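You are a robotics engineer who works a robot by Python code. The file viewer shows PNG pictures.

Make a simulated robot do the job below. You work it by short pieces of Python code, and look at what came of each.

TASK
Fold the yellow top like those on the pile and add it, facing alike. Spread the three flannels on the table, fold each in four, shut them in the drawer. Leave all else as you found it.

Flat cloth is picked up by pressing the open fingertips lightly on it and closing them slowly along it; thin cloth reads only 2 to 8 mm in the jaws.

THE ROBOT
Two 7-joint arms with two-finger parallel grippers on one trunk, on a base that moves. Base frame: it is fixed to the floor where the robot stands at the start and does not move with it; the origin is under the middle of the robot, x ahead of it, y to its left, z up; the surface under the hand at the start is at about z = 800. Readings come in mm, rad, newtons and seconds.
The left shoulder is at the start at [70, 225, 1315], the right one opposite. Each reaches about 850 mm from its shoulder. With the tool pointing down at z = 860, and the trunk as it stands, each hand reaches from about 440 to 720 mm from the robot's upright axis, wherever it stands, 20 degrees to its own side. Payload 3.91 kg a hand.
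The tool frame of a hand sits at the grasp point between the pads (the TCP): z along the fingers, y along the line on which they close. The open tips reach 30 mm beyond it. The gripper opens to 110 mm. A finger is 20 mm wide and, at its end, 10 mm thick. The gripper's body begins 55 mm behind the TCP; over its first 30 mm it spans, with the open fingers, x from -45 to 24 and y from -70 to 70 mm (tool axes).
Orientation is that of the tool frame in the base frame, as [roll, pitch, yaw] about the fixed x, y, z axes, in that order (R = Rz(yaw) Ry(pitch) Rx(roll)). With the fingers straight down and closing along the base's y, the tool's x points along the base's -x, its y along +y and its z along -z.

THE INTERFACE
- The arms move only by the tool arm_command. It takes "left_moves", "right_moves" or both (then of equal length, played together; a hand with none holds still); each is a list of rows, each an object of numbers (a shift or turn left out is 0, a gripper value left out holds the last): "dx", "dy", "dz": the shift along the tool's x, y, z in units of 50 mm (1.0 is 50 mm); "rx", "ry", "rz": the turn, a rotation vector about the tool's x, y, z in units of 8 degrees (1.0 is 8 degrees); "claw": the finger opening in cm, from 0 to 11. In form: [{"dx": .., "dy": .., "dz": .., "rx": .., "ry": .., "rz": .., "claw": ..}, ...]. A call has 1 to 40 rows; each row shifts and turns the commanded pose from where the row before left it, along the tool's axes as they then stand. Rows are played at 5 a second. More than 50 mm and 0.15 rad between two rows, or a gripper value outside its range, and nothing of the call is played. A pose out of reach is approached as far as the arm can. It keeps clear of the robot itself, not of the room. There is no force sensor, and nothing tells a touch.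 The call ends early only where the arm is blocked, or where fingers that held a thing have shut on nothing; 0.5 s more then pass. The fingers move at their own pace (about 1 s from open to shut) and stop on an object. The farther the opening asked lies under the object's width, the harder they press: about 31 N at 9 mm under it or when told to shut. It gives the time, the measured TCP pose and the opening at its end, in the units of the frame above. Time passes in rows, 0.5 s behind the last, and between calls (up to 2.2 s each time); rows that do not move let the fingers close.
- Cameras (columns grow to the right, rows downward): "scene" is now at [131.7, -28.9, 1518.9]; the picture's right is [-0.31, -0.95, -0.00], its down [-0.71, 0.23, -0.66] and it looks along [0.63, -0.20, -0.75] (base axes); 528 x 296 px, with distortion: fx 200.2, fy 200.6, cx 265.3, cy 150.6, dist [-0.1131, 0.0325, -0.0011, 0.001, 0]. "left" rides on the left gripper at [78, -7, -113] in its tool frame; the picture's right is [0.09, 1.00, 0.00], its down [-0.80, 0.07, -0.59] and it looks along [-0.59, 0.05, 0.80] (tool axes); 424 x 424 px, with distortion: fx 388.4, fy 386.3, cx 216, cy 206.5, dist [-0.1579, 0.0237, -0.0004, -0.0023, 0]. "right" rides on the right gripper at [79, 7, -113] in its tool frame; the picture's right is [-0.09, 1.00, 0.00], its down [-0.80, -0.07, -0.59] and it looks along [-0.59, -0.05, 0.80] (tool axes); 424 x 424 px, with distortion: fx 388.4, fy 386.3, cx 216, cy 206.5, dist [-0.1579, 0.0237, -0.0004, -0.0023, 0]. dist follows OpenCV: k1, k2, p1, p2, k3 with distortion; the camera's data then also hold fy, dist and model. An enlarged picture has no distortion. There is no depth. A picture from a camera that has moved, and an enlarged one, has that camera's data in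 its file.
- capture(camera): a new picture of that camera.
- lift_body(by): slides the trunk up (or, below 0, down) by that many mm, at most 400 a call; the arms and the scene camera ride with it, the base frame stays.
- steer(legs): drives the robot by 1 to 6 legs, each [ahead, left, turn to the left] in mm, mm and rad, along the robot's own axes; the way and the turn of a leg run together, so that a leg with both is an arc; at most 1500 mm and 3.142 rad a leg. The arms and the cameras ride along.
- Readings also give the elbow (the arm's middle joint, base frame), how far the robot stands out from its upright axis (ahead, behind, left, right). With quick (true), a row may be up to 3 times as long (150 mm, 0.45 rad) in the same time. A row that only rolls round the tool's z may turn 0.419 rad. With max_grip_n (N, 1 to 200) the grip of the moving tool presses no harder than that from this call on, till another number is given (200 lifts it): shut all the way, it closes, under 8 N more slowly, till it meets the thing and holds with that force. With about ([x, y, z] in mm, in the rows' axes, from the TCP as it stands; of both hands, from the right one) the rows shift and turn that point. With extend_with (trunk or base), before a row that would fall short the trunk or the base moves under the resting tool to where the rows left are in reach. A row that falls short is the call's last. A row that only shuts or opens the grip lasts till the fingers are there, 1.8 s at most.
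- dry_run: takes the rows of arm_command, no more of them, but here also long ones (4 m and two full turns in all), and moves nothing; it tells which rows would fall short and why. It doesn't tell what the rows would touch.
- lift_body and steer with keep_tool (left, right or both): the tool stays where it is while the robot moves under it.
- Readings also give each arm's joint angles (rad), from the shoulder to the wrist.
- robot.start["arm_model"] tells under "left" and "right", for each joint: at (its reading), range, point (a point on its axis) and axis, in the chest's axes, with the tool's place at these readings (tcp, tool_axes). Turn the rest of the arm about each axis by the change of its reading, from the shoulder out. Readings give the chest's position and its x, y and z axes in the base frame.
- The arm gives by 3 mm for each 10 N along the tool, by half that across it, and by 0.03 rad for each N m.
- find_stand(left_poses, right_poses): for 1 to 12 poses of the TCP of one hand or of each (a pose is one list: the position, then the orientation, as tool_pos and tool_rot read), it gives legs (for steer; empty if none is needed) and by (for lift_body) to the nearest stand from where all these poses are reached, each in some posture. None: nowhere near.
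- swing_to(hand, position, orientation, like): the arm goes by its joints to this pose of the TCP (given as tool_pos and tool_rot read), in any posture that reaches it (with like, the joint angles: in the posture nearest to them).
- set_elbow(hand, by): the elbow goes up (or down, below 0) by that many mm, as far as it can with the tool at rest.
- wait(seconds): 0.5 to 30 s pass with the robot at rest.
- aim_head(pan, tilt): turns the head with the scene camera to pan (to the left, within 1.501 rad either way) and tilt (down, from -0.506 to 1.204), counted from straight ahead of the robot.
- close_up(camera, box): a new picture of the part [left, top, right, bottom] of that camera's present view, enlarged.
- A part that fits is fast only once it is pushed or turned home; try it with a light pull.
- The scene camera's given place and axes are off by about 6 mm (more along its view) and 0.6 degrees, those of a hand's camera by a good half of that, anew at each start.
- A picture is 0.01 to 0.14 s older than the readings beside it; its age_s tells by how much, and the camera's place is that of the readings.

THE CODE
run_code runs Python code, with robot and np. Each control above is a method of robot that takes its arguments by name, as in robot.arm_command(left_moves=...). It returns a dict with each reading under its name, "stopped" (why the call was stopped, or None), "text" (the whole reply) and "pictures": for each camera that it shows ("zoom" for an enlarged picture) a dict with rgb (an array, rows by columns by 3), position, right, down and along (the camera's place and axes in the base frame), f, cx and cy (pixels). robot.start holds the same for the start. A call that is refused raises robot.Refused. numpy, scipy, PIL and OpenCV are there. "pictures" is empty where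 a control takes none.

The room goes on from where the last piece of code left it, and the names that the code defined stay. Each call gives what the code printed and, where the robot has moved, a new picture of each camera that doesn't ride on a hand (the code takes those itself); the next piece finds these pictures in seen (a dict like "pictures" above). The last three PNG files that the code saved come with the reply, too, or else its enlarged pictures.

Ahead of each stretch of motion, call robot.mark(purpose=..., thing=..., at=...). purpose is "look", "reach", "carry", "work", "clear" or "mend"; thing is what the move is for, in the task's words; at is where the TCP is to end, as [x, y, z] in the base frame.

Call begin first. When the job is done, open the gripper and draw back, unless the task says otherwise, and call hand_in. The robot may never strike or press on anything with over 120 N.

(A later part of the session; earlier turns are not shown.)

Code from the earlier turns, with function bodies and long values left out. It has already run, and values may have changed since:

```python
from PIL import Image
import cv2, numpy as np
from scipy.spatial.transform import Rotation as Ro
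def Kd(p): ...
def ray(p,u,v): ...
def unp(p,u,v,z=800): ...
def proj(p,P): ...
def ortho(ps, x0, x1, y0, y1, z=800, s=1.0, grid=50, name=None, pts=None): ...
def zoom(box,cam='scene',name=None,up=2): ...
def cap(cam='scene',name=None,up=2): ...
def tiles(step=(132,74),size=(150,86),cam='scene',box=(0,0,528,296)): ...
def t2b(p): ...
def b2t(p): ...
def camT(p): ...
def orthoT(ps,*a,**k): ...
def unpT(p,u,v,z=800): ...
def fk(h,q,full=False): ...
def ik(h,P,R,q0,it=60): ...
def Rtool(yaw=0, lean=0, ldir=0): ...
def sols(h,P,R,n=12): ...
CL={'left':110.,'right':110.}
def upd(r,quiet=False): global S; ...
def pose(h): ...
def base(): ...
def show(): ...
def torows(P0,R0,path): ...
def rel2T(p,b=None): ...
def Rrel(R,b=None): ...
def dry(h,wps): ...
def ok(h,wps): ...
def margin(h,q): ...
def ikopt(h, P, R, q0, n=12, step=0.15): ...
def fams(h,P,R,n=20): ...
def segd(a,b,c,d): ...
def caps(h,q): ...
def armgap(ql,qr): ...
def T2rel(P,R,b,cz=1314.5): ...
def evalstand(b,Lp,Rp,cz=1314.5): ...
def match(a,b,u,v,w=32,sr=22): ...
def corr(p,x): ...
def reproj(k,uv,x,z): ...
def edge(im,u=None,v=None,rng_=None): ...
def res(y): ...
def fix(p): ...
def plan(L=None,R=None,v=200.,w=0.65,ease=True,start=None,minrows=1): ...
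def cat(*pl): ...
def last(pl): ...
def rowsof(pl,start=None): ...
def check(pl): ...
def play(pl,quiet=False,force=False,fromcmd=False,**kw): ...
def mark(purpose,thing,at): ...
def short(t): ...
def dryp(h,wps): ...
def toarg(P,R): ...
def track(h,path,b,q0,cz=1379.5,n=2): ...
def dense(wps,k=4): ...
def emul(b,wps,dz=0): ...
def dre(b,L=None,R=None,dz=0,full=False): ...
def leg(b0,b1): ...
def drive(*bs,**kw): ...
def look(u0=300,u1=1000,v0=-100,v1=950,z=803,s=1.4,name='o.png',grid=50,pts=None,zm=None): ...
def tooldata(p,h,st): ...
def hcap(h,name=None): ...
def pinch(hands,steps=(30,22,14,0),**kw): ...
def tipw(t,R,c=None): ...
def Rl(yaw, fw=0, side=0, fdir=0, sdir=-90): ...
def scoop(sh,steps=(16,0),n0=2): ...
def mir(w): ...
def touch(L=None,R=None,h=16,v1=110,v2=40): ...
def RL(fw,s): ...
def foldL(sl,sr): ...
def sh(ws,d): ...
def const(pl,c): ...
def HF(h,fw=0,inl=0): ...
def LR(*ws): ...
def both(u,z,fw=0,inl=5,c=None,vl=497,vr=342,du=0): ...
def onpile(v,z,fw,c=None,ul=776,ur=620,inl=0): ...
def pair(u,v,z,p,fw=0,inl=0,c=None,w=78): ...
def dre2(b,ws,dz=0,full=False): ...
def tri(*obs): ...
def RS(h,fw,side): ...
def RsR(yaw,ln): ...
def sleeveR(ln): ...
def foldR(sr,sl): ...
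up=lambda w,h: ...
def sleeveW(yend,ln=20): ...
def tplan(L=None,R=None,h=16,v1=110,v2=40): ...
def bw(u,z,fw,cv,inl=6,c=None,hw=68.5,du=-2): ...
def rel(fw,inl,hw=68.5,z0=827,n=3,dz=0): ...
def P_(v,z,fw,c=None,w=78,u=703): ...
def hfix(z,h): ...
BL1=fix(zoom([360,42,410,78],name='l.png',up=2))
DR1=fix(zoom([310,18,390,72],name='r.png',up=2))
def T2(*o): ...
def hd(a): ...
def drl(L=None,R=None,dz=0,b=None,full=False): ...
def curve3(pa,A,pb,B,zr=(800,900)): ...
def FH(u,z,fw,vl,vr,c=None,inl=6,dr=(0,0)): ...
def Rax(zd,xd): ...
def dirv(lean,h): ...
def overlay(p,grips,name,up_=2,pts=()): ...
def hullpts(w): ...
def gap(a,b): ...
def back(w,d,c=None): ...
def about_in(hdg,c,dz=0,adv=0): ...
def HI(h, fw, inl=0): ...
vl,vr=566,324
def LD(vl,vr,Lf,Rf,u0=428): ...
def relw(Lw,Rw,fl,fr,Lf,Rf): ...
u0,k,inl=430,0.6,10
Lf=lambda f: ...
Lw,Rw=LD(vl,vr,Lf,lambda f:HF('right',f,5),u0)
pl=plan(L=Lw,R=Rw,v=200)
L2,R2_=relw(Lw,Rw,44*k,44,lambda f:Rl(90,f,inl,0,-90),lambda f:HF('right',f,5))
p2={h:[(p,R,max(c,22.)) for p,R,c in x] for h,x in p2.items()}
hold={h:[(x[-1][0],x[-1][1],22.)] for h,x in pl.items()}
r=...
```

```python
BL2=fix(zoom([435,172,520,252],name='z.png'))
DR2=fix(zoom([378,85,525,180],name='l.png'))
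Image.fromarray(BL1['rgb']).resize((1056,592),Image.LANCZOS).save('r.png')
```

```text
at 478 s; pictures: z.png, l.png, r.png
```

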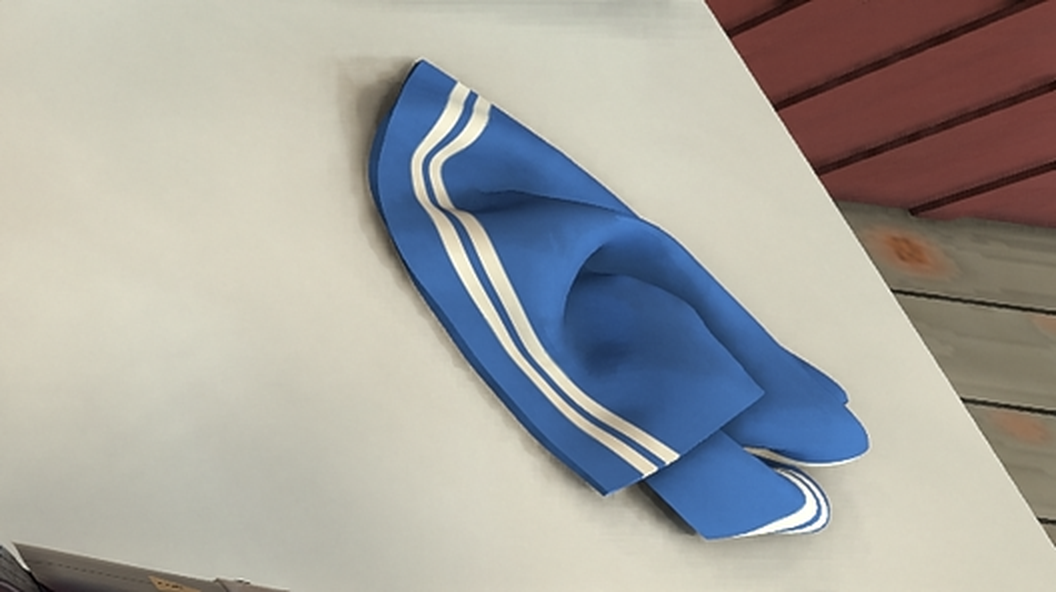

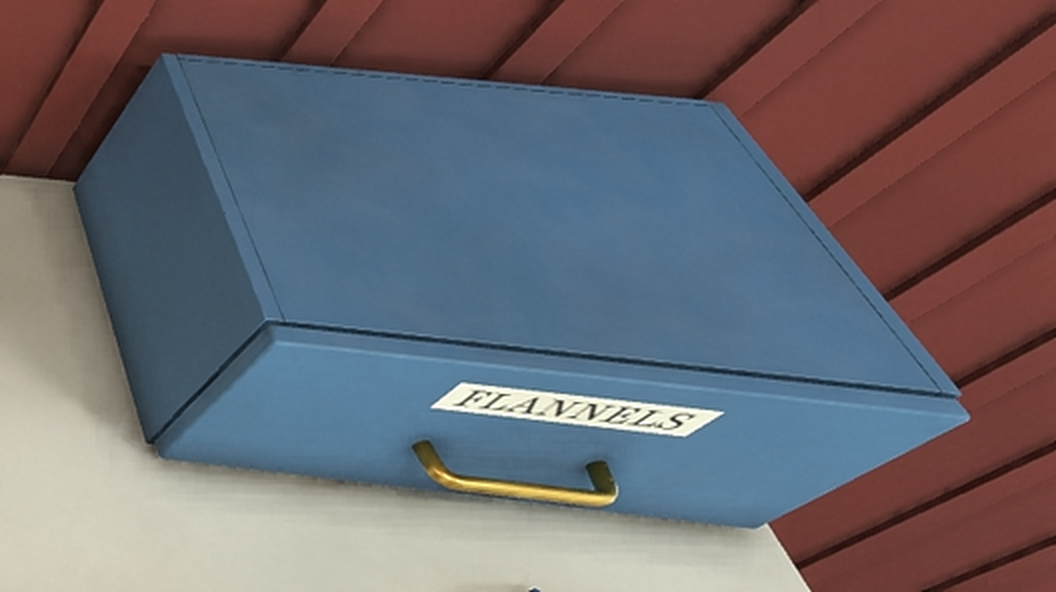

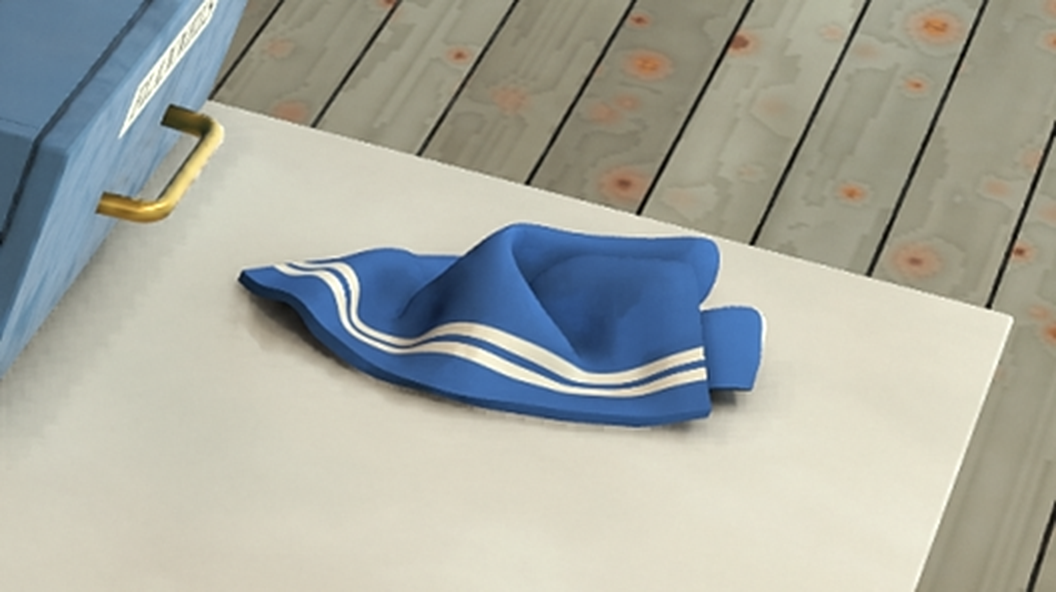

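```python
print('Ca',T2((BL1,243,271),(BL2,422,60)))
print('Ca stripe',T2((BL1,272,267),(BL2,457,83)))
print('Cb',T2((BL1,711,412),(BL2,607,492)))
print('Cb stripe',T2((BL1,707,378),(BL2,645,475)))
print('kink',T2((BL1,700,280),(BL2,765,394)))
EB=[(422,60),(400,92),(385,125),(378,160),(381,200),(397,240),(420,280),(470,352),(530,425),(607,492)]
for o in curve3(BL1,[(262,283),(290,292),(315,318),(345,348),(400,375),(480,400),(600,416),(660,418)],BL2,EB,(795,860)): print(o)
print('handle L root',T2((BL1,102,203),(BL2,422,445)) if 0 else T2((DR1,594,380),(DR2,422,445)))
print('handle R root',T2((DR1,638,322),(DR2,597,467)))
print('front TL',T2((DR1,569,345),(DR2,276,338)),'front TR',T2((DR1,732,140),(DR2,970,417)))
print('front BL',T2((DR1,498,531),(DR2,160,458)))
print('back TL',T2((DR1,186,237),(DR2,163,54)),'back TR',T2((DR1,388,55),(DR2,723,101)))
```

```text
Ca (array([ 698.1, -277.2,  806.5]), [0.0, 0.0])
Ca stripe (array([ 685.9, -293. ,  805.1]), [0.2, 0.2])
Cb (array([ 452.1, -258.5,  812.6]), [0.6, 0.6])
Cb stripe (array([ 461.1, -273.2,  820.8]), [0.0, 0.0])
kink (array([ 491.6, -308.2,  854.8]), [6.2, 6.2])
([685.0, -264.0, 810.0], 0.3)
([668.0, -246.0, 818.0], 0.2)
([650.0, -234.0, 814.0], 0.0)
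([629.0, -226.0, 808.0], 0.1)
([597.0, -216.0, 807.0], 0.2)
([555.0, -222.0, 803.0], 0.3)
([499.0, -237.0, 805.0], 0.3)
([472.0, -254.0, 804.0], 0.2)
handle L root (array([ 770.9, -190.9,  861.1]), [0.7, 0.7])
handle R root (array([ 770.6, -306.3,  860.2]), [0.4, 0.4])
front TL (array([775.8, -42.5, 948.1]), [0.6, 0.6]) front TR (array([ 773.7, -454.2,  948.1]), [0.4, 0.4])
front BL (array([777.6, -46.7, 801. ]), [0.8, 0.8])
back TL (array([1078.7,  -41.7,  948.7]), [0.0, 0.0]) back TR (array([1075.3, -453.9,  951.9]), [1.3, 1.3])
at 478 s; pictures: none, as the robot has not moved
```

```python
def Rsc(n,ln=6,side=0,cam=1):
    """scoop orientation: n = inward heading, ln = lean inward, side = lean toward the camera side; cam=+1: camera at n+90"""
    R=Rtool(n-90*cam,ln,n);ax=np.cross([0,0,-1.],hd(n+90*cam));return Ro.from_rotvec(ax*np.radians(side)).as_matrix()@R
def dclear(w):
    A=hullpts(w);
    d1=np.linalg.norm(np.maximum(0,np.maximum([775,-455,801]-A,A-[1080,-43,950])),axis=1).min()
    d2=np.linalg.norm(np.maximum(0,np.maximum([734,-312,853]-A,A-[775,-185,868])),axis=1).min()
    return round(d1,1),round(d2,1)
Ea=np.array([683,-262,802.])
for n,sd in[(228,0),(232,10),(238,14)]:
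    gL=tipw(Ea+16*hd(n),Rsc(n,5,sd),40);print(n,sd,dclear(gL))
gL=tipw(Ea+16*hd(232),Rsc(232,5,10),40)
gR=tipw(np.array([466,-254,802.])+14*hd(-66),Rsc(-66,5,0,-1),34)
for b_ in([170,20,-35],[150,-20,-30],[190,60,-42]):
    print(b_,drl([tipw([560,-150,900],Rtool(120,10,-30)),up(gL,50),gL],[up(gR,80),up(gR,50),gR],b=b_))
```

```text
228 0 (np.float64(3.4), np.float64(12.6))
232 10 (np.float64(18.5), np.float64(16.5))
238 14 (np.float64(23.5), np.float64(21.9))
[170, 20, -35] ok (of 16)
[150, -20, -30] ok (of 16)
[190, 60, -42] ok (of 18)
at 478 s; pictures: scene
```

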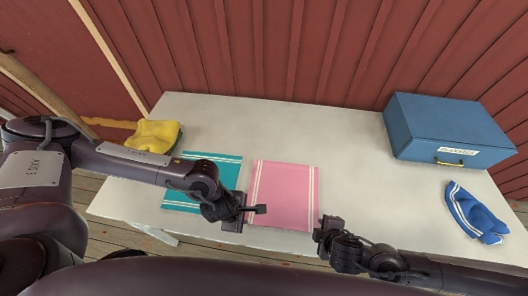

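```python
gL=tipw(Ea+16*hd(235),Rsc(235,5,12),40)
mark('reach','blue flannel',gL[0])
r=drive([182,45,-39])
pl=plan(L=[tipw([590,-170,905],Rtool(115,12,-30),36),(gL[0]+[-14,6,48],gL[1],40)],R=[tipw([430,-250,885],Rtool(36,14,-45),32),(gR[0]+[0,3,48],gR[1],34)],v=220,w=0.73)
print(min(min(dclear(w)) for w in pl['left']))
r=play(pl)
pl_=hcap('left','l.png');pr_=hcap('right','r.png')
BL3=fix(zoom([235,160,345,262],name='z.png'))
```

```text
t 481.1 stopped None base(T) [182.1  40.2 -39.6] chest z 1339.1 out [360.0, 260.0, 520.0, 540.0]
  left P [504.8 -69.1 913.3] z-axis [0.05, -0.27, -0.96] open 26.5 q [1.29, 0.88, -2.01, 2.22, -0.83, -0.67, -2.04] elb [ 674.1  212.1 1275. ]
  right P [ 337.7 -252.2  909.8] z-axis [0.43, -0.27, -0.86] open 26.9 q [0.67, 1.04, -1.81, 2.3, 0.18, -1.18, -0.0] elb [  12.  -430.5 1204. ]
  took 3.1 [[225.22, -354.09, -0.69]]
44.8
t 485.9 stopped None base(T) [182.1  40.2 -39.6] chest z 1338.9 out [630.0, 260.0, 380.0, 290.0]
  left P [ 657.2 -262.3  878.9] z-axis [0.12, -0.19, -0.97] open 40.6 q [1.18, 0.35, -1.63, 1.21, -1.04, -0.38, -0.74] elb [ 642.1   64.8 1227. ]
  right P [ 469.9 -261.   880.4] z-axis [0.03, -0.08, -1.0] open 32.8 q [0.01, 0.04, -0.47, 1.73, -0.35, -1.67, -0.3] elb [ 109.2 -188.9 1039. ]
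  err {'left': array([ 0.9,  1.1, -0.3]), 'right': array([-0.7,  0.4,  0.5])} rows 13
at 486 s; pictures: scene, l.png, r.png, z.png
```

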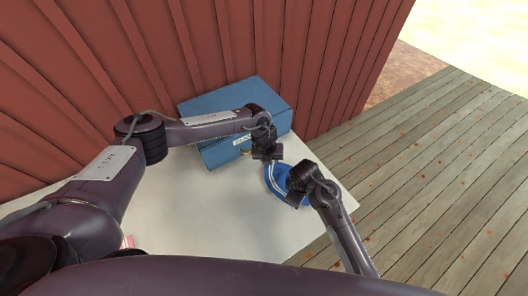

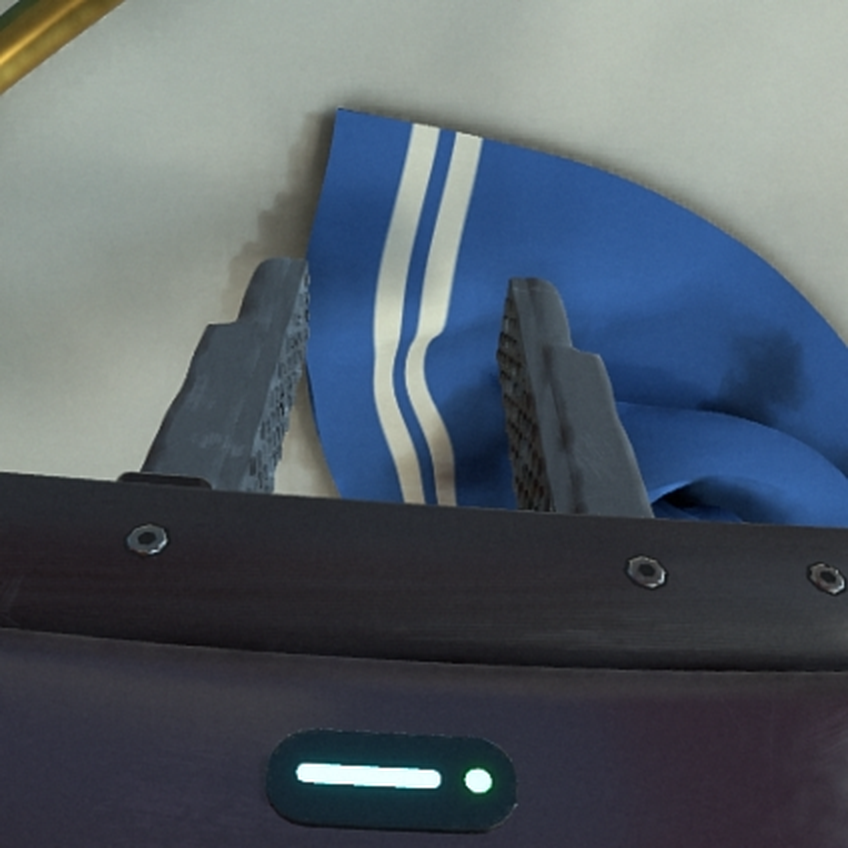

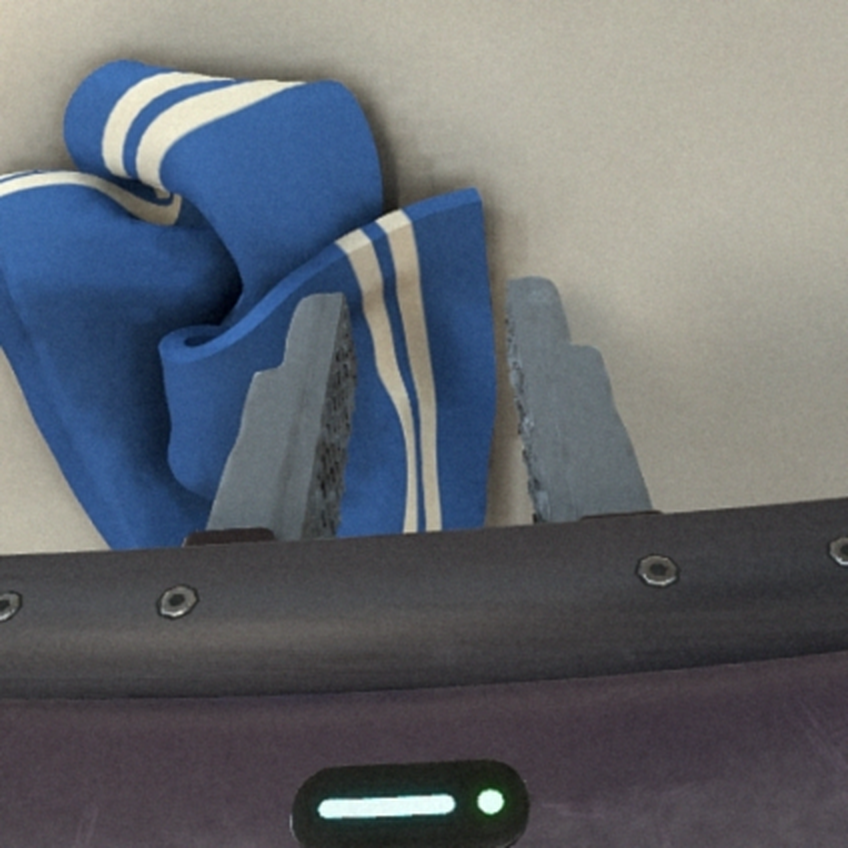

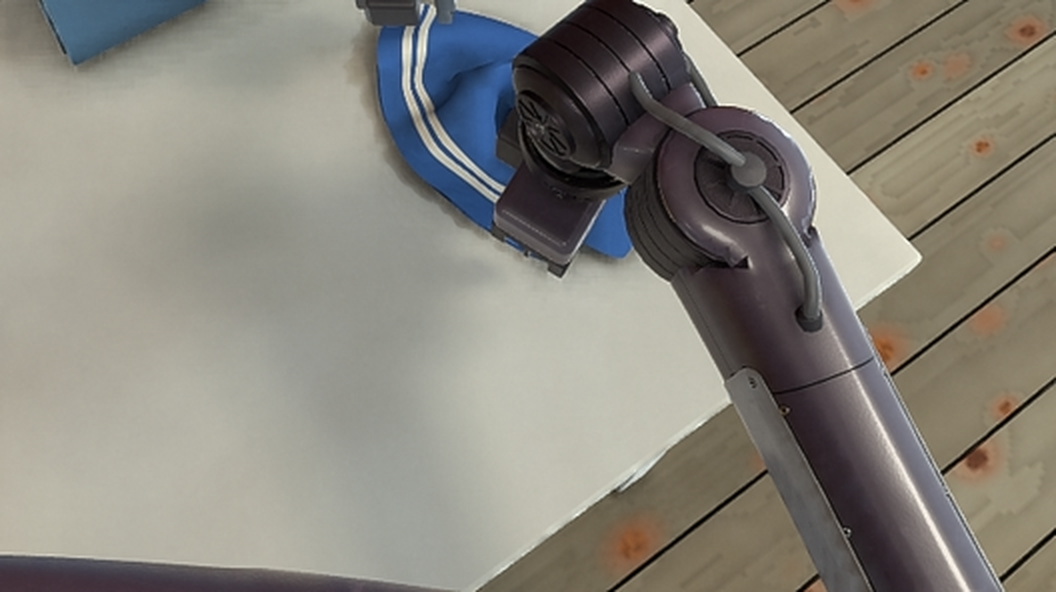

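```python
print('Cb',T2((pr_,479,189),(BL2,607,494)),T2((pr_,483,200),(BL2,607,492)))
print('roll boundary',[unpT(pr_,x/2,y/2,808).round(0).tolist() for x,y in[(355,100),(375,140),(383,190),(381,212)]])
print('roll boundary (head)',[unpT(BL2,x/2,y/2,806).round(0).tolist() for x,y in[(700,537),(670,512),(641,483)]])
SO=[(645,475),(600,440),(550,402),(500,340),(460,280),(425,215)]
for o in curve3(pr_,[(411,224),(422,280),(431,350),(437,430),(441,520)],BL2,SO,(795,860)): print('outer stripe',o)
for o in curve3(pr_,[(484,210),(491,290),(496,380),(493,450),(487,520)],BL2,EB,(795,860)): print('edge',o)
print('Ca',unpT(pl_,338/2,109/2,806.5),[unpT(pl_,x/2,y/2,z).round(0).tolist() for x,y,z in[(325,180,809),(312,240,814)]])
overlay(pr_,[gR],'r.png');overlay(pl_,[gL],'l.png')
```

```text
Cb (array([ 452.9, -260.2,  811.3]), [0.8, 0.8]) (array([ 453.7, -258.5,  813.7]), [1.3, 1.3])
roll boundary [[444.0, -295.0, 808.0], [452.0, -288.0, 808.0], [464.0, -282.0, 808.0], [469.0, -281.0, 808.0]]
roll boundary (head) [[440.0, -300.0, 806.0], [450.0, -292.0, 806.0], [462.0, -285.0, 806.0]]
outer stripe ([465.0, -273.0, 818.0], 0.1)
outer stripe ([482.0, -265.0, 812.0], 0.1)
outer stripe ([505.0, -255.0, 806.0], 0.2)
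outer stripe ([531.0, -245.0, 808.0], 0.2)
outer stripe ([561.0, -232.0, 814.0], 0.2)
edge ([459.0, -257.0, 810.0], 0.2)
edge ([482.0, -246.0, 804.0], 0.3)
edge ([509.0, -234.0, 804.0], 0.2)
edge ([533.0, -225.0, 806.0], 0.3)
edge ([561.0, -216.0, 808.0], 0.2)
Ca [ 698.9 -276.3  806.5] [[687.0, -264.0, 809.0], [677.0, -254.0, 814.0]]
at 486 s; pictures: r.png, l.png
```

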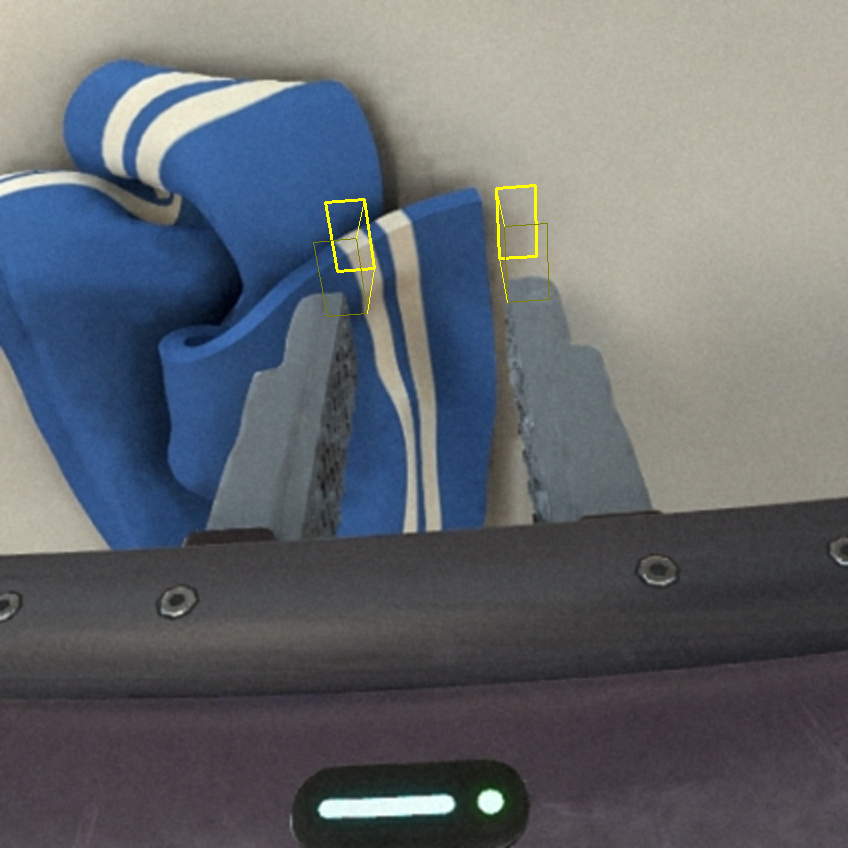

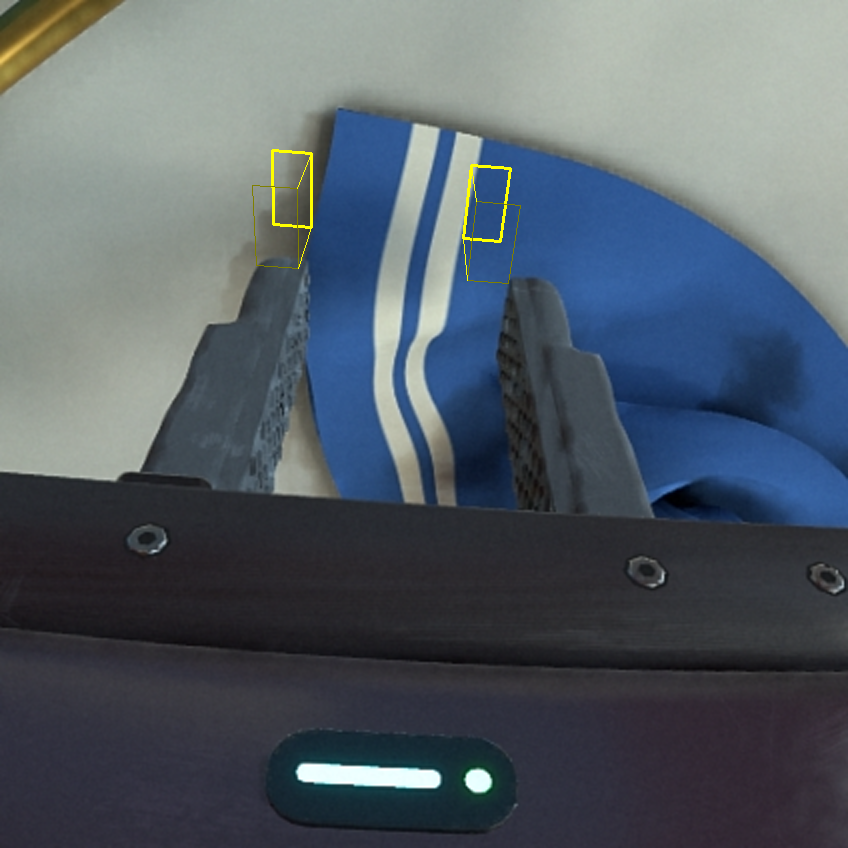

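```python
gR=tipw(np.array([478,-248,802.])+11.5*hd(-66),Rsc(-66,6,0,-1),31)
gL=tipw(np.array([684,-262,803.])+15*hd(233),Rsc(233,5,11),40)
print(dclear(gL))
r=touch(L=gL,R=gR,h=18)
pl_=hcap('left','l.png');pr_=hcap('right','r.png')
```

```text
(np.float64(18.2), np.float64(17.7))
t 487.9 stopped None base(T) [182.1  40.2 -39.6] chest z 1338.9 out [650.0, 260.0, 360.0, 310.0]
  left P [ 671.9 -269.   833.7] z-axis [0.11, -0.18, -0.98] open 39.8 q [1.13, 0.26, -1.67, 0.98, -0.94, -0.3, -0.89] elb [ 624.3   43.4 1210. ]
  right P [ 482.2 -255.9  833.4] z-axis [0.05, -0.1, -0.99] open 30.8 q [0.07, 0.09, -0.58, 1.57, -0.31, -1.52, -0.23] elb [ 114.2 -211.4 1041. ]
  err {'left': array([-0.1, -0.5,  1.4]), 'right': array([ 0.8, -0.2,  1.6])} rows 5
at 488 s; pictures: scene, l.png, r.png
```

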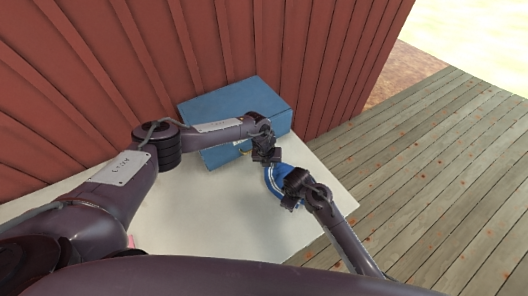

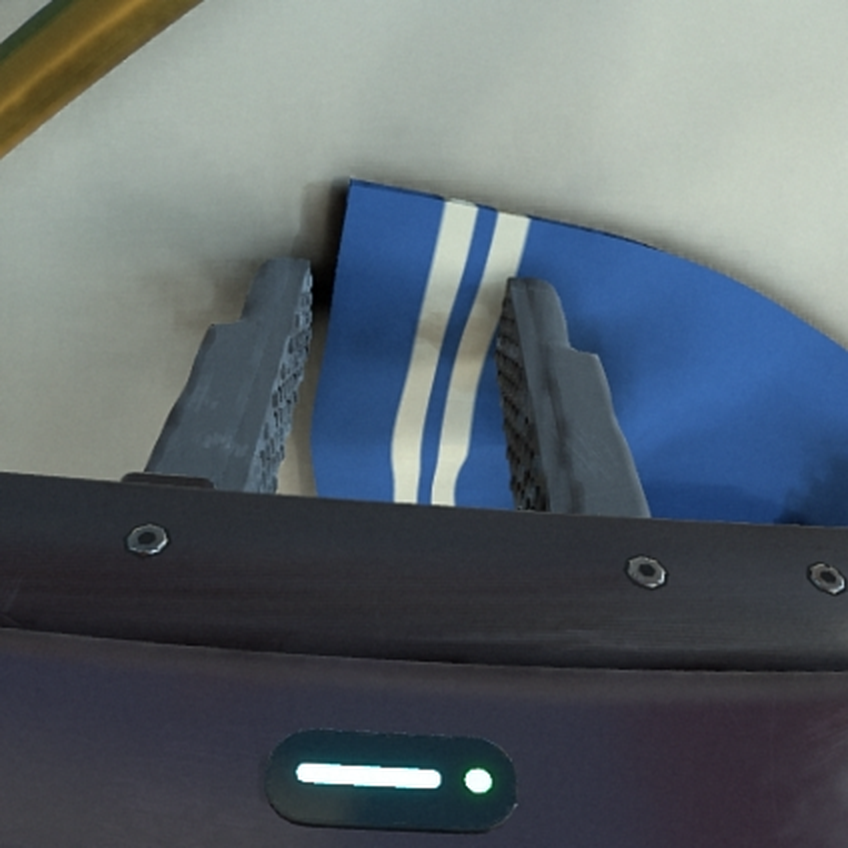

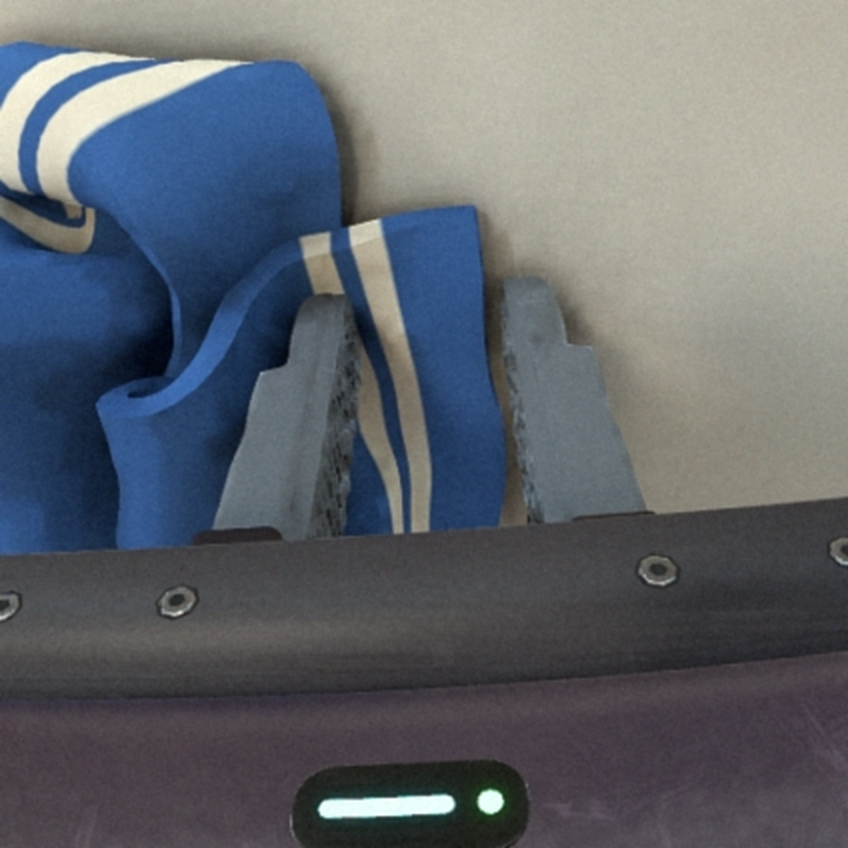

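```python
def scoop2(sh,steps,n0=2):
    kw={}
    for h,d in sh.items():
        st=steps[h];dl=pose(h)[1].T@np.array(d,float)/50/len(st)
        kw[h+'_moves']=[dict(dx=float(dl[0]),dy=float(dl[1]),dz=float(dl[2]),claw=c/10) for c in st]+[{'dx':0.0}]*n0
    r=robot.arm_command(**kw);upd(r,True)
    for h in sh: CL[h]=0.
    show();return r
r=scoop2({'left':15*hd(233)+[0,0,-1.3],'right':10*hd(-66)+[0,0,-1.2]},{'left':(31,22,13,0),'right':(25,19,13,0)})
pl_=hcap('left','l.png');pr_=hcap('right','r.png')
```

```text
t 490.3 stopped None base(T) [182.1  40.1 -39.6] chest z 1339.0 out [650.0, 260.0, 340.0, 300.0]
  left P [ 662.1 -282.3  833.5] z-axis [0.1, -0.19, -0.98] open 5.5 q [1.12, 0.21, -1.67, 0.94, -0.94, -0.3, -0.89] elb [ 616.7   31.5 1209. ]
  right P [ 487.2 -265.5  834. ] z-axis [0.05, -0.1, -0.99] open 4.3 q [0.09, 0.08, -0.56, 1.55, -0.32, -1.51, -0.24] elb [ 119.7 -213.2 1042. ]
at 490 s; pictures: scene, l.png, r.png
```

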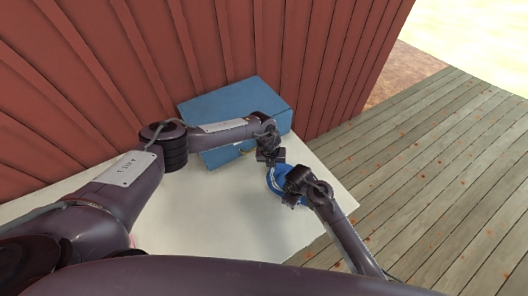

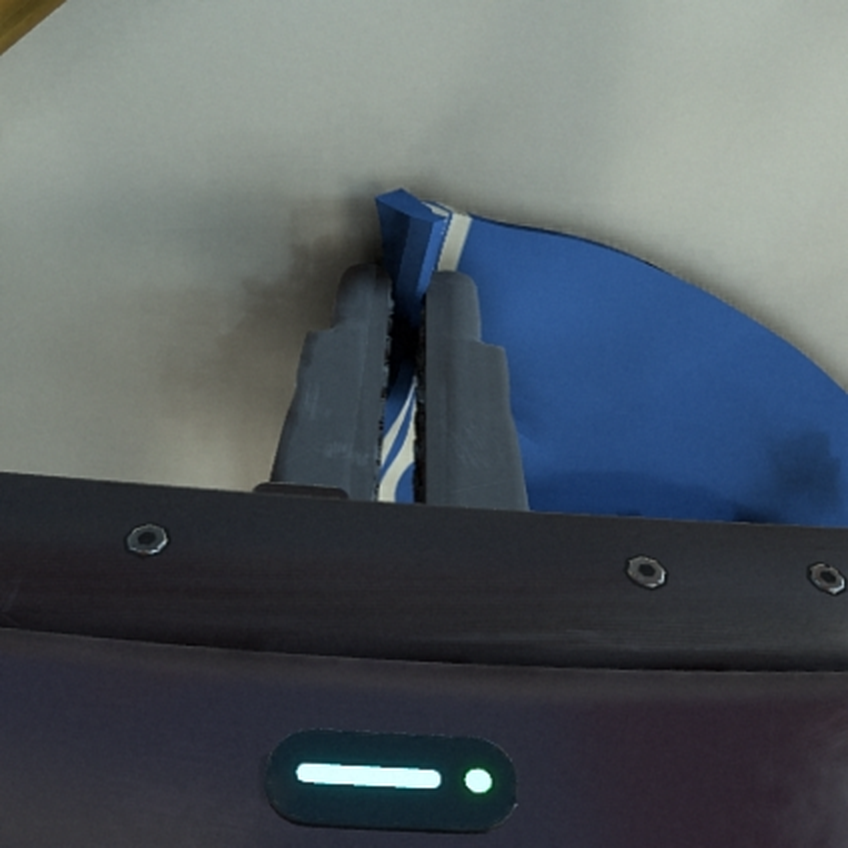

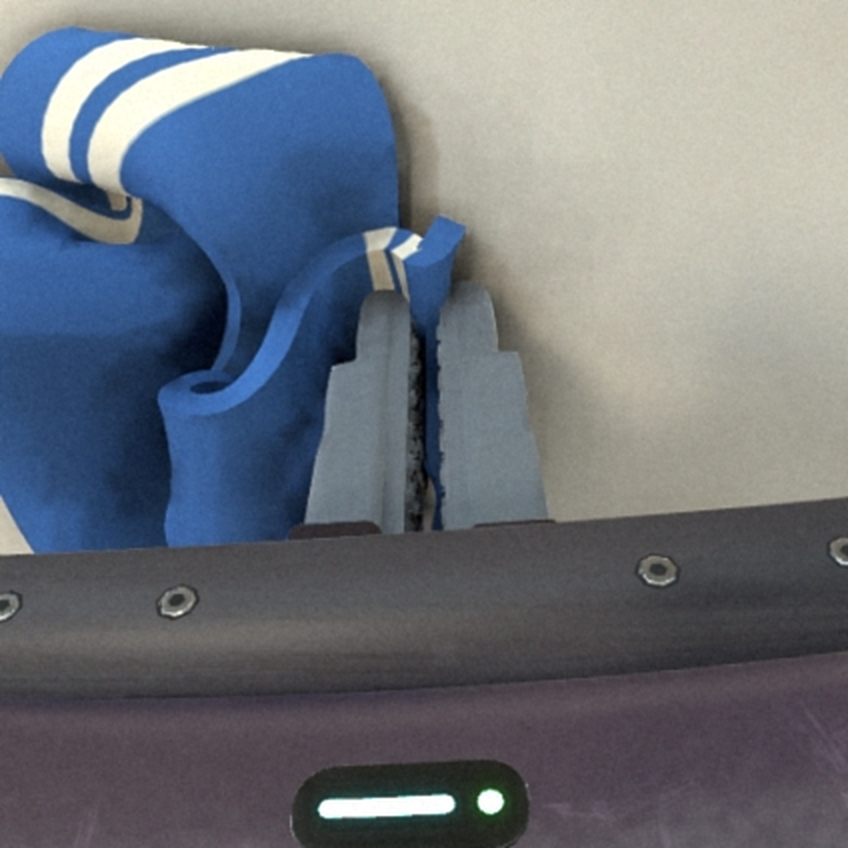

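```python
def PF(fwd,z,fw,hw,inl=5,dzr=0,lat=0):
    b=base();c=rel2T([fwd,lat,z]);l,r_=pair(c[0],c[1],z,b[2],fw,inl,None,hw);return l,(r_[0]+[0,0,dzr],r_[1],None)
e=PF(470,1100,30,112,dzr=8);m=PF(455,1000,20,106,dzr=5)
Lw=[tipw([648,-262,860],Rsc(250,8,6)),tipw([625,-215,930],Rsc(285,14,0)),m[0],e[0]]
Rw=[tipw([484,-275,860],Rsc(-60,9,0,-1)),tipw([474,-300,932],Rsc(-50,14,0,-1)),m[1],e[1]]
pl=plan(L=Lw,R=Rw,v=200,w=0.7);print(len(pl['left']),min(min(dclear(w)) for w in pl['left']),short(check(pl)))
mark('work','blue flannel',[440,235,850])
r=play(pl)
pl_=hcap('left','l.png');pr_=hcap('right','r.png')
z=zoom([205,110,385,240],name='z.png')
```

```text
16 27.8 ok
t 493.9 stopped None base(T) [182.1  40.2 -39.6] chest z 1338.5 out [480.0, 260.0, 480.0, 290.0]
  left P [ 604.7 -161.1 1124.2] z-axis [0.34, -0.37, -0.86] open 4.3 q [1.82, 0.74, -1.74, 2.25, -1.35, -0.38, 1.52] elb [ 678.9  167.1 1394. ]
  right P [ 460.8 -339.4 1130.6] z-axis [0.43, -0.26, -0.87] open 4.3 q [0.08, -0.14, -0.19, 2.31, -0.39, -1.9, -1.05] elb [ 154.7 -167.6 1044. ]
  err {'left': array([-0.9,  0.8, -1.7]), 'right': array([ 0.8, -1.4, -3.3])} rows 16
at 497 s; pictures: scene, l.png, r.png, z.png
```

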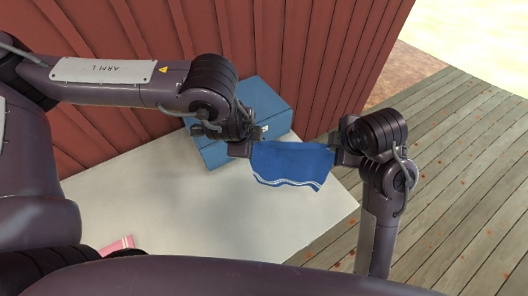

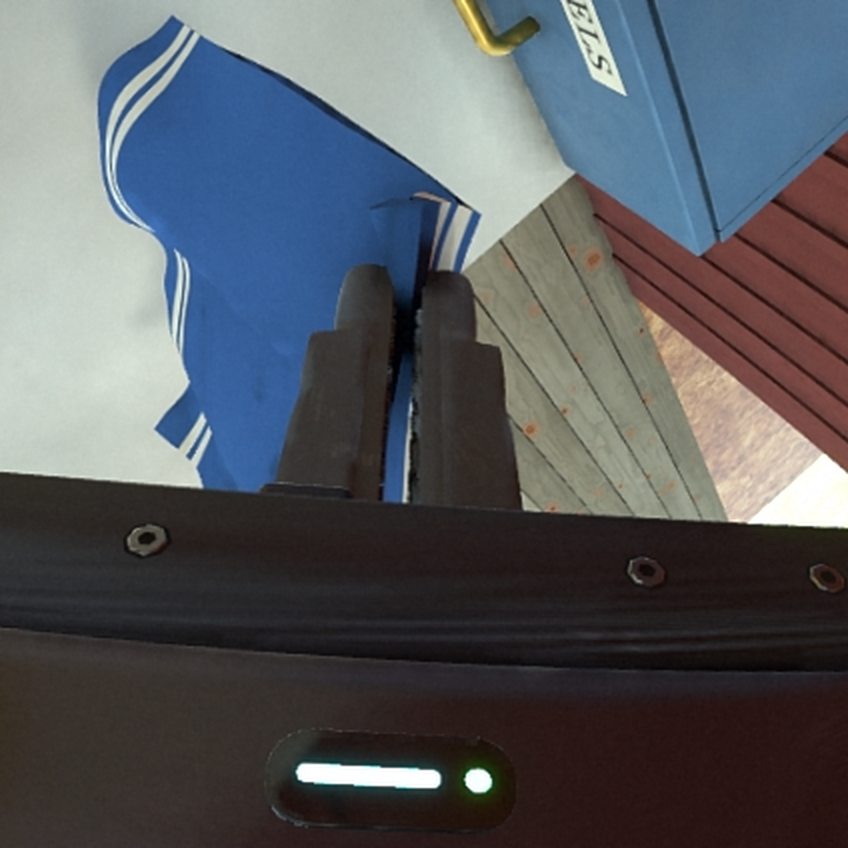

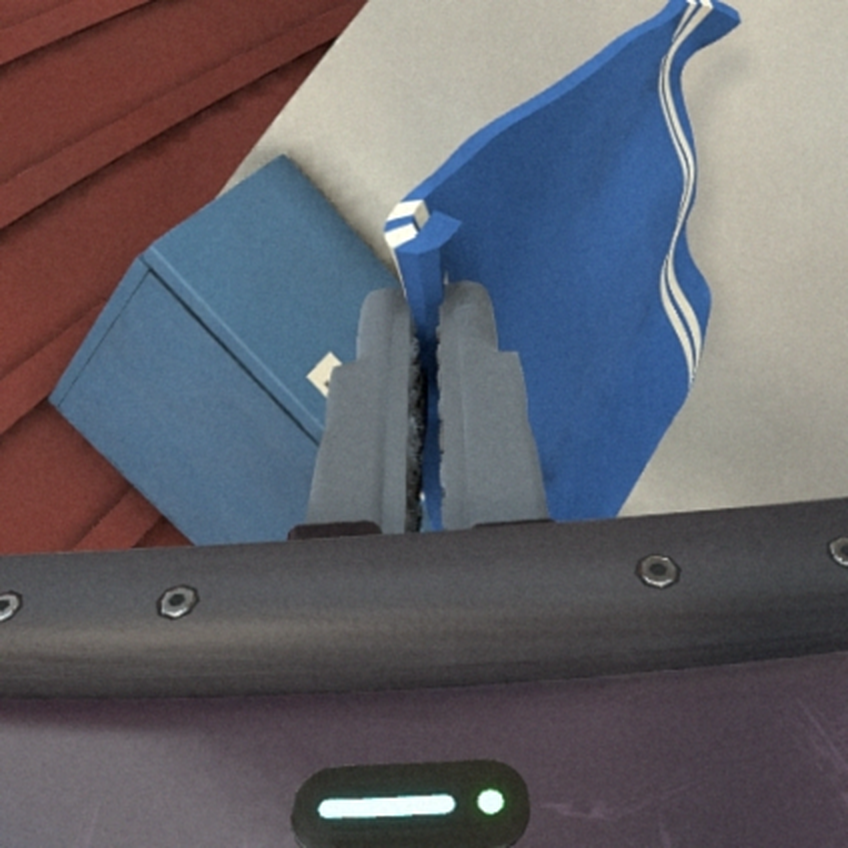

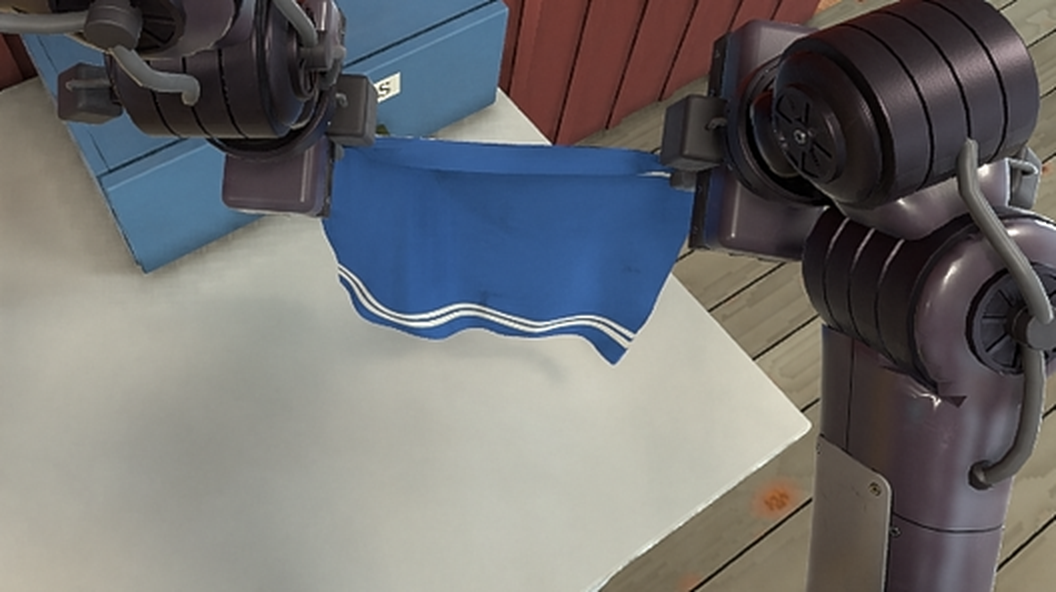

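```python
vl,vr=240,12
seq=[(650,1110,30),(745,1078,34),(712,1028,32),(600,935,25),(500,860,16),(443,824,8)]
def LDv(vl,vr): return [FH(u,z,fw,vl,vr,inl=3,dr=(-6*(z<900),8*(z>900))) for u,z,fw in seq]
rl=[((-8,0,1),30),((-24,0,2),58),((-38,0,12),62),((-30,0,58),50)]
def RLv(w): return [(tuple((x[0]+d,x[1],c) for x in w)) for d,c in rl]
ws=LDv(vl,vr)
print(dre2([88,125,0],ws+RLv(ws[-1])))
```

```text
ok (of 16)
at 499 s; pictures: scene
```

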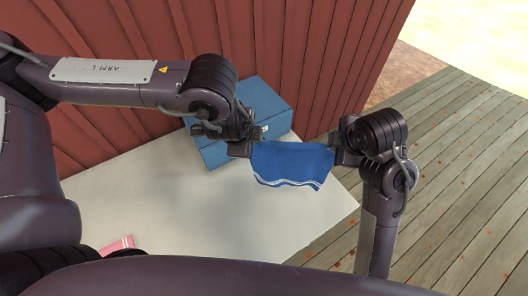

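```python
r=drive([88,128,0])
r=play(plan(**LR(*ws),v=190))
if r:
    pl=plan(**LR(*RLv(ws[-1])),v=70,ease=False);print(short(check(pl)))
pl_=hcap('left','l.png');pr_=hcap('right','r.png')
ps=look(380,800,-80,340,806,2.2,zm=100)
```

```text
t 501.9 stopped None base(T) [ 93.7 131.7  -2.1] chest z 1339.3 out [480.0, 260.0, 480.0, 280.0]
  left P [ 547.   230.8 1124. ] z-axis [0.5, -0.08, -0.86] open 4.3 q [1.82, 0.74, -1.74, 2.25, -1.35, -0.39, 1.52] elb [ 406.1  536.  1394. ]
  right P [ 542.7    2.3 1130.6] z-axis [0.5, 0.06, -0.87] open 4.3 q [0.07, -0.1, -0.22, 2.31, -0.33, -1.9, -1.06] elb [ 196.5  -60.1 1044. ]
  took 8.0 [[-120.7, 51.8, 0.69]]
t 506.6 stopped None base(T) [ 93.7 131.7  -2.1] chest z 1339.9 out [400.0, 260.0, 460.0, 330.0]
  left P [438.6 241.2 853.5] z-axis [0.14, -0.05, -0.99] open 3.9 q [1.28, 0.63, -2.08, 1.94, -0.88, -0.57, 1.22] elb [ 415.8  510.5 1259. ]
  right P [433.6  10.7 853.7] z-axis [0.14, 0.05, -0.99] open 3.9 q [-0.34, 0.16, -0.32, 1.97, -0.33, -1.44, -0.92] elb [  72.  -131.6 1053. ]
  err {'left': array([-0.3, -0.4, -0.2]), 'right': array([0.7, 0.3, 0. ])} rows 17
ok
at 507 s; pictures: scene, l.png, r.png, o.png
```

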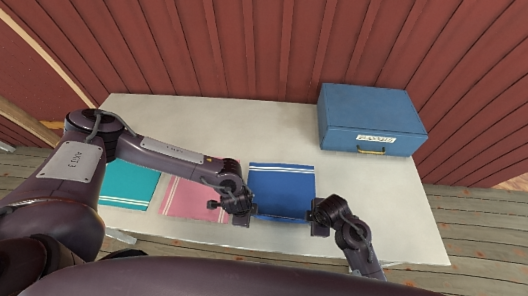

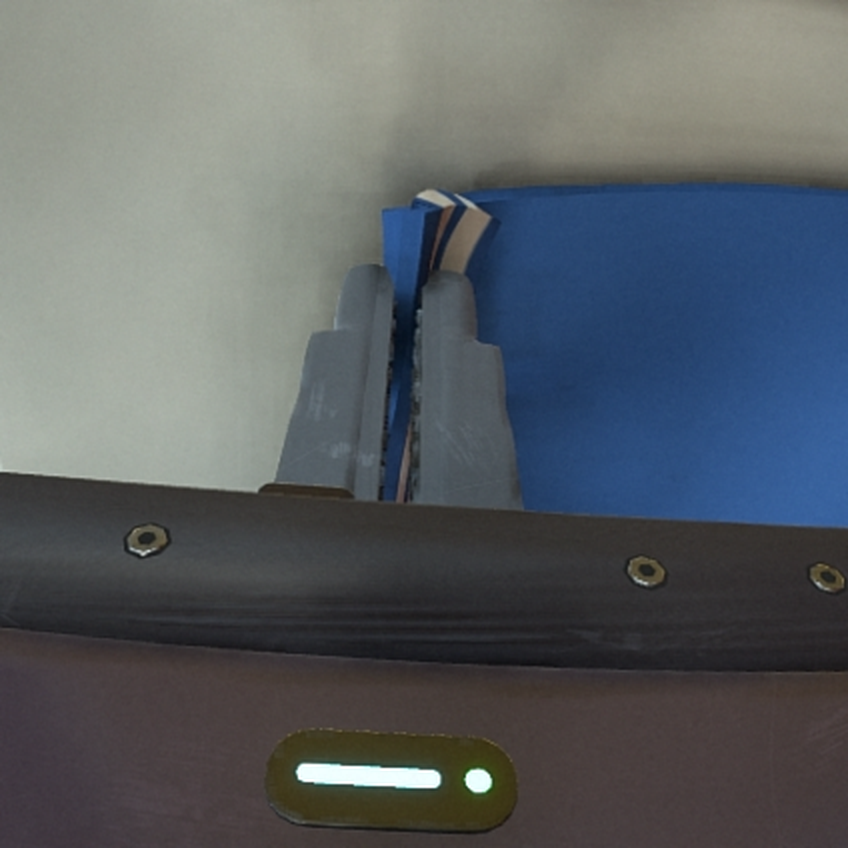

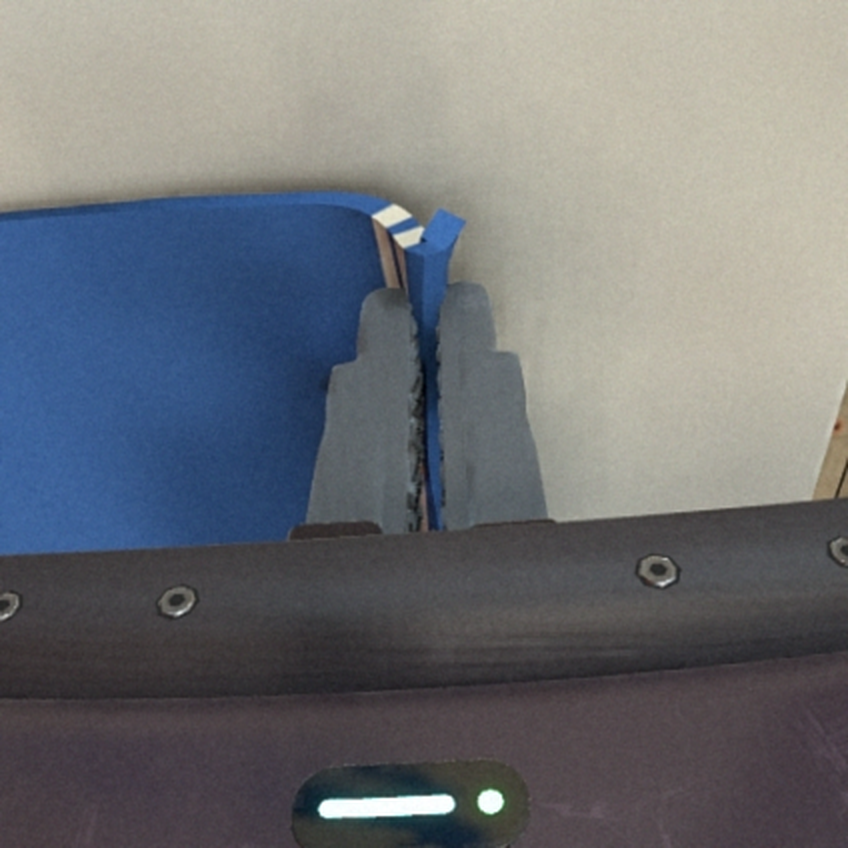

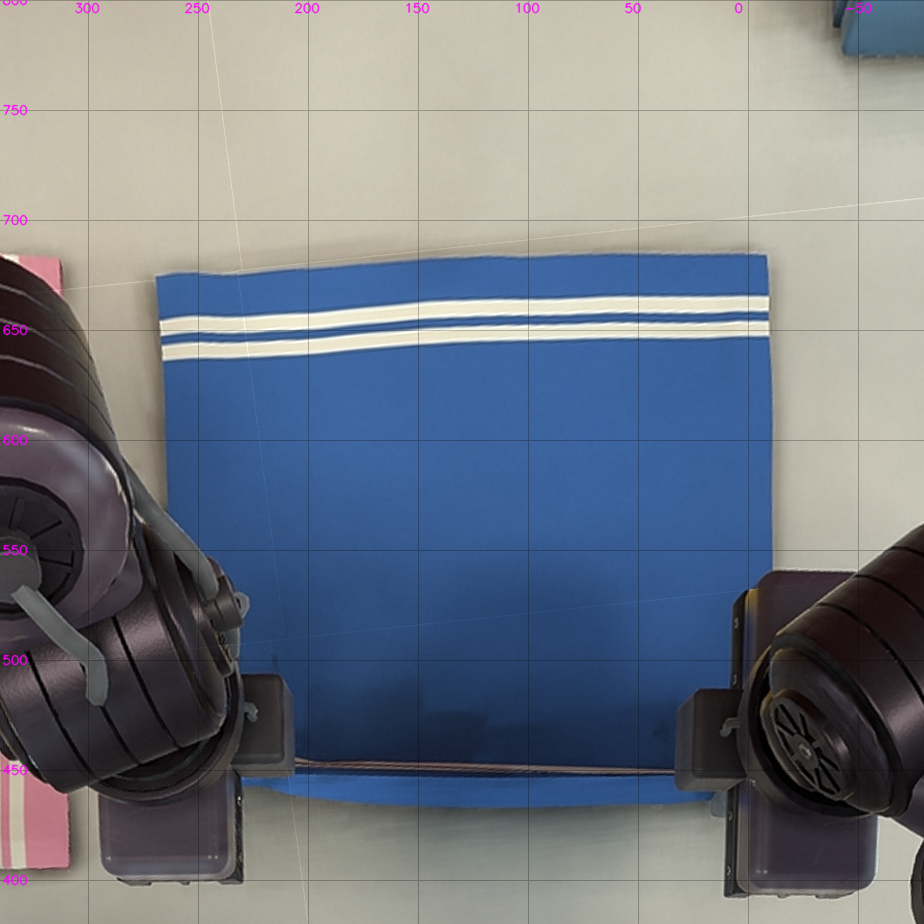

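```python
mark('clear','blue flannel',RLv(ws[-1])[-1][0][0])
r=play(pl,quiet=True)
hv=FH(655,865,-2,249,8,40,inl=2,dr=(9,0))
mid=FH(520,900,6,245,10,44,inl=3)
p2=plan(**LR(mid,hv),v=200);print(short(check(p2)))
mark('reach','far corners of the blue flannel',hv[0][0])
r=play(p2)
pl_=hcap('left');pr_=hcap('right')
orthoT(pl_,600,720,200,320,z=806,s=5,name='l.png',grid=20);orthoT(pr_,600,720,-60,60,z=806,s=5,name='r.png',grid=20)
ps=look(360,740,-60,940,806,1.3,zm=100)
```

```text
ok
t 511.6 stopped None base(T) [ 93.6 131.6  -2.1] chest z 1338.6 out [640.0, 260.0, 380.0, 290.0]
  left P [657.2 249.9 894.7] z-axis [-0.04, -0.03, -1.0] open 41.0 q [1.42, 0.31, -1.97, 1.05, -1.11, 0.13, 0.83] elb [ 459.4  419.8 1286. ]
  right P [666.1   6.8 894.8] z-axis [-0.04, 0.04, -1.0] open 41.0 q [0.5, -0.13, -0.09, 1.11, -0.3, -1.66, -1.18] elb [ 315.2  -59.5 1087. ]
  err {'left': array([ 1.2, -0.2, -0.3]), 'right': array([ 1. , -0.2, -0.2])} rows 9
at 512 s; pictures: scene, l.png, r.png, o.png
```

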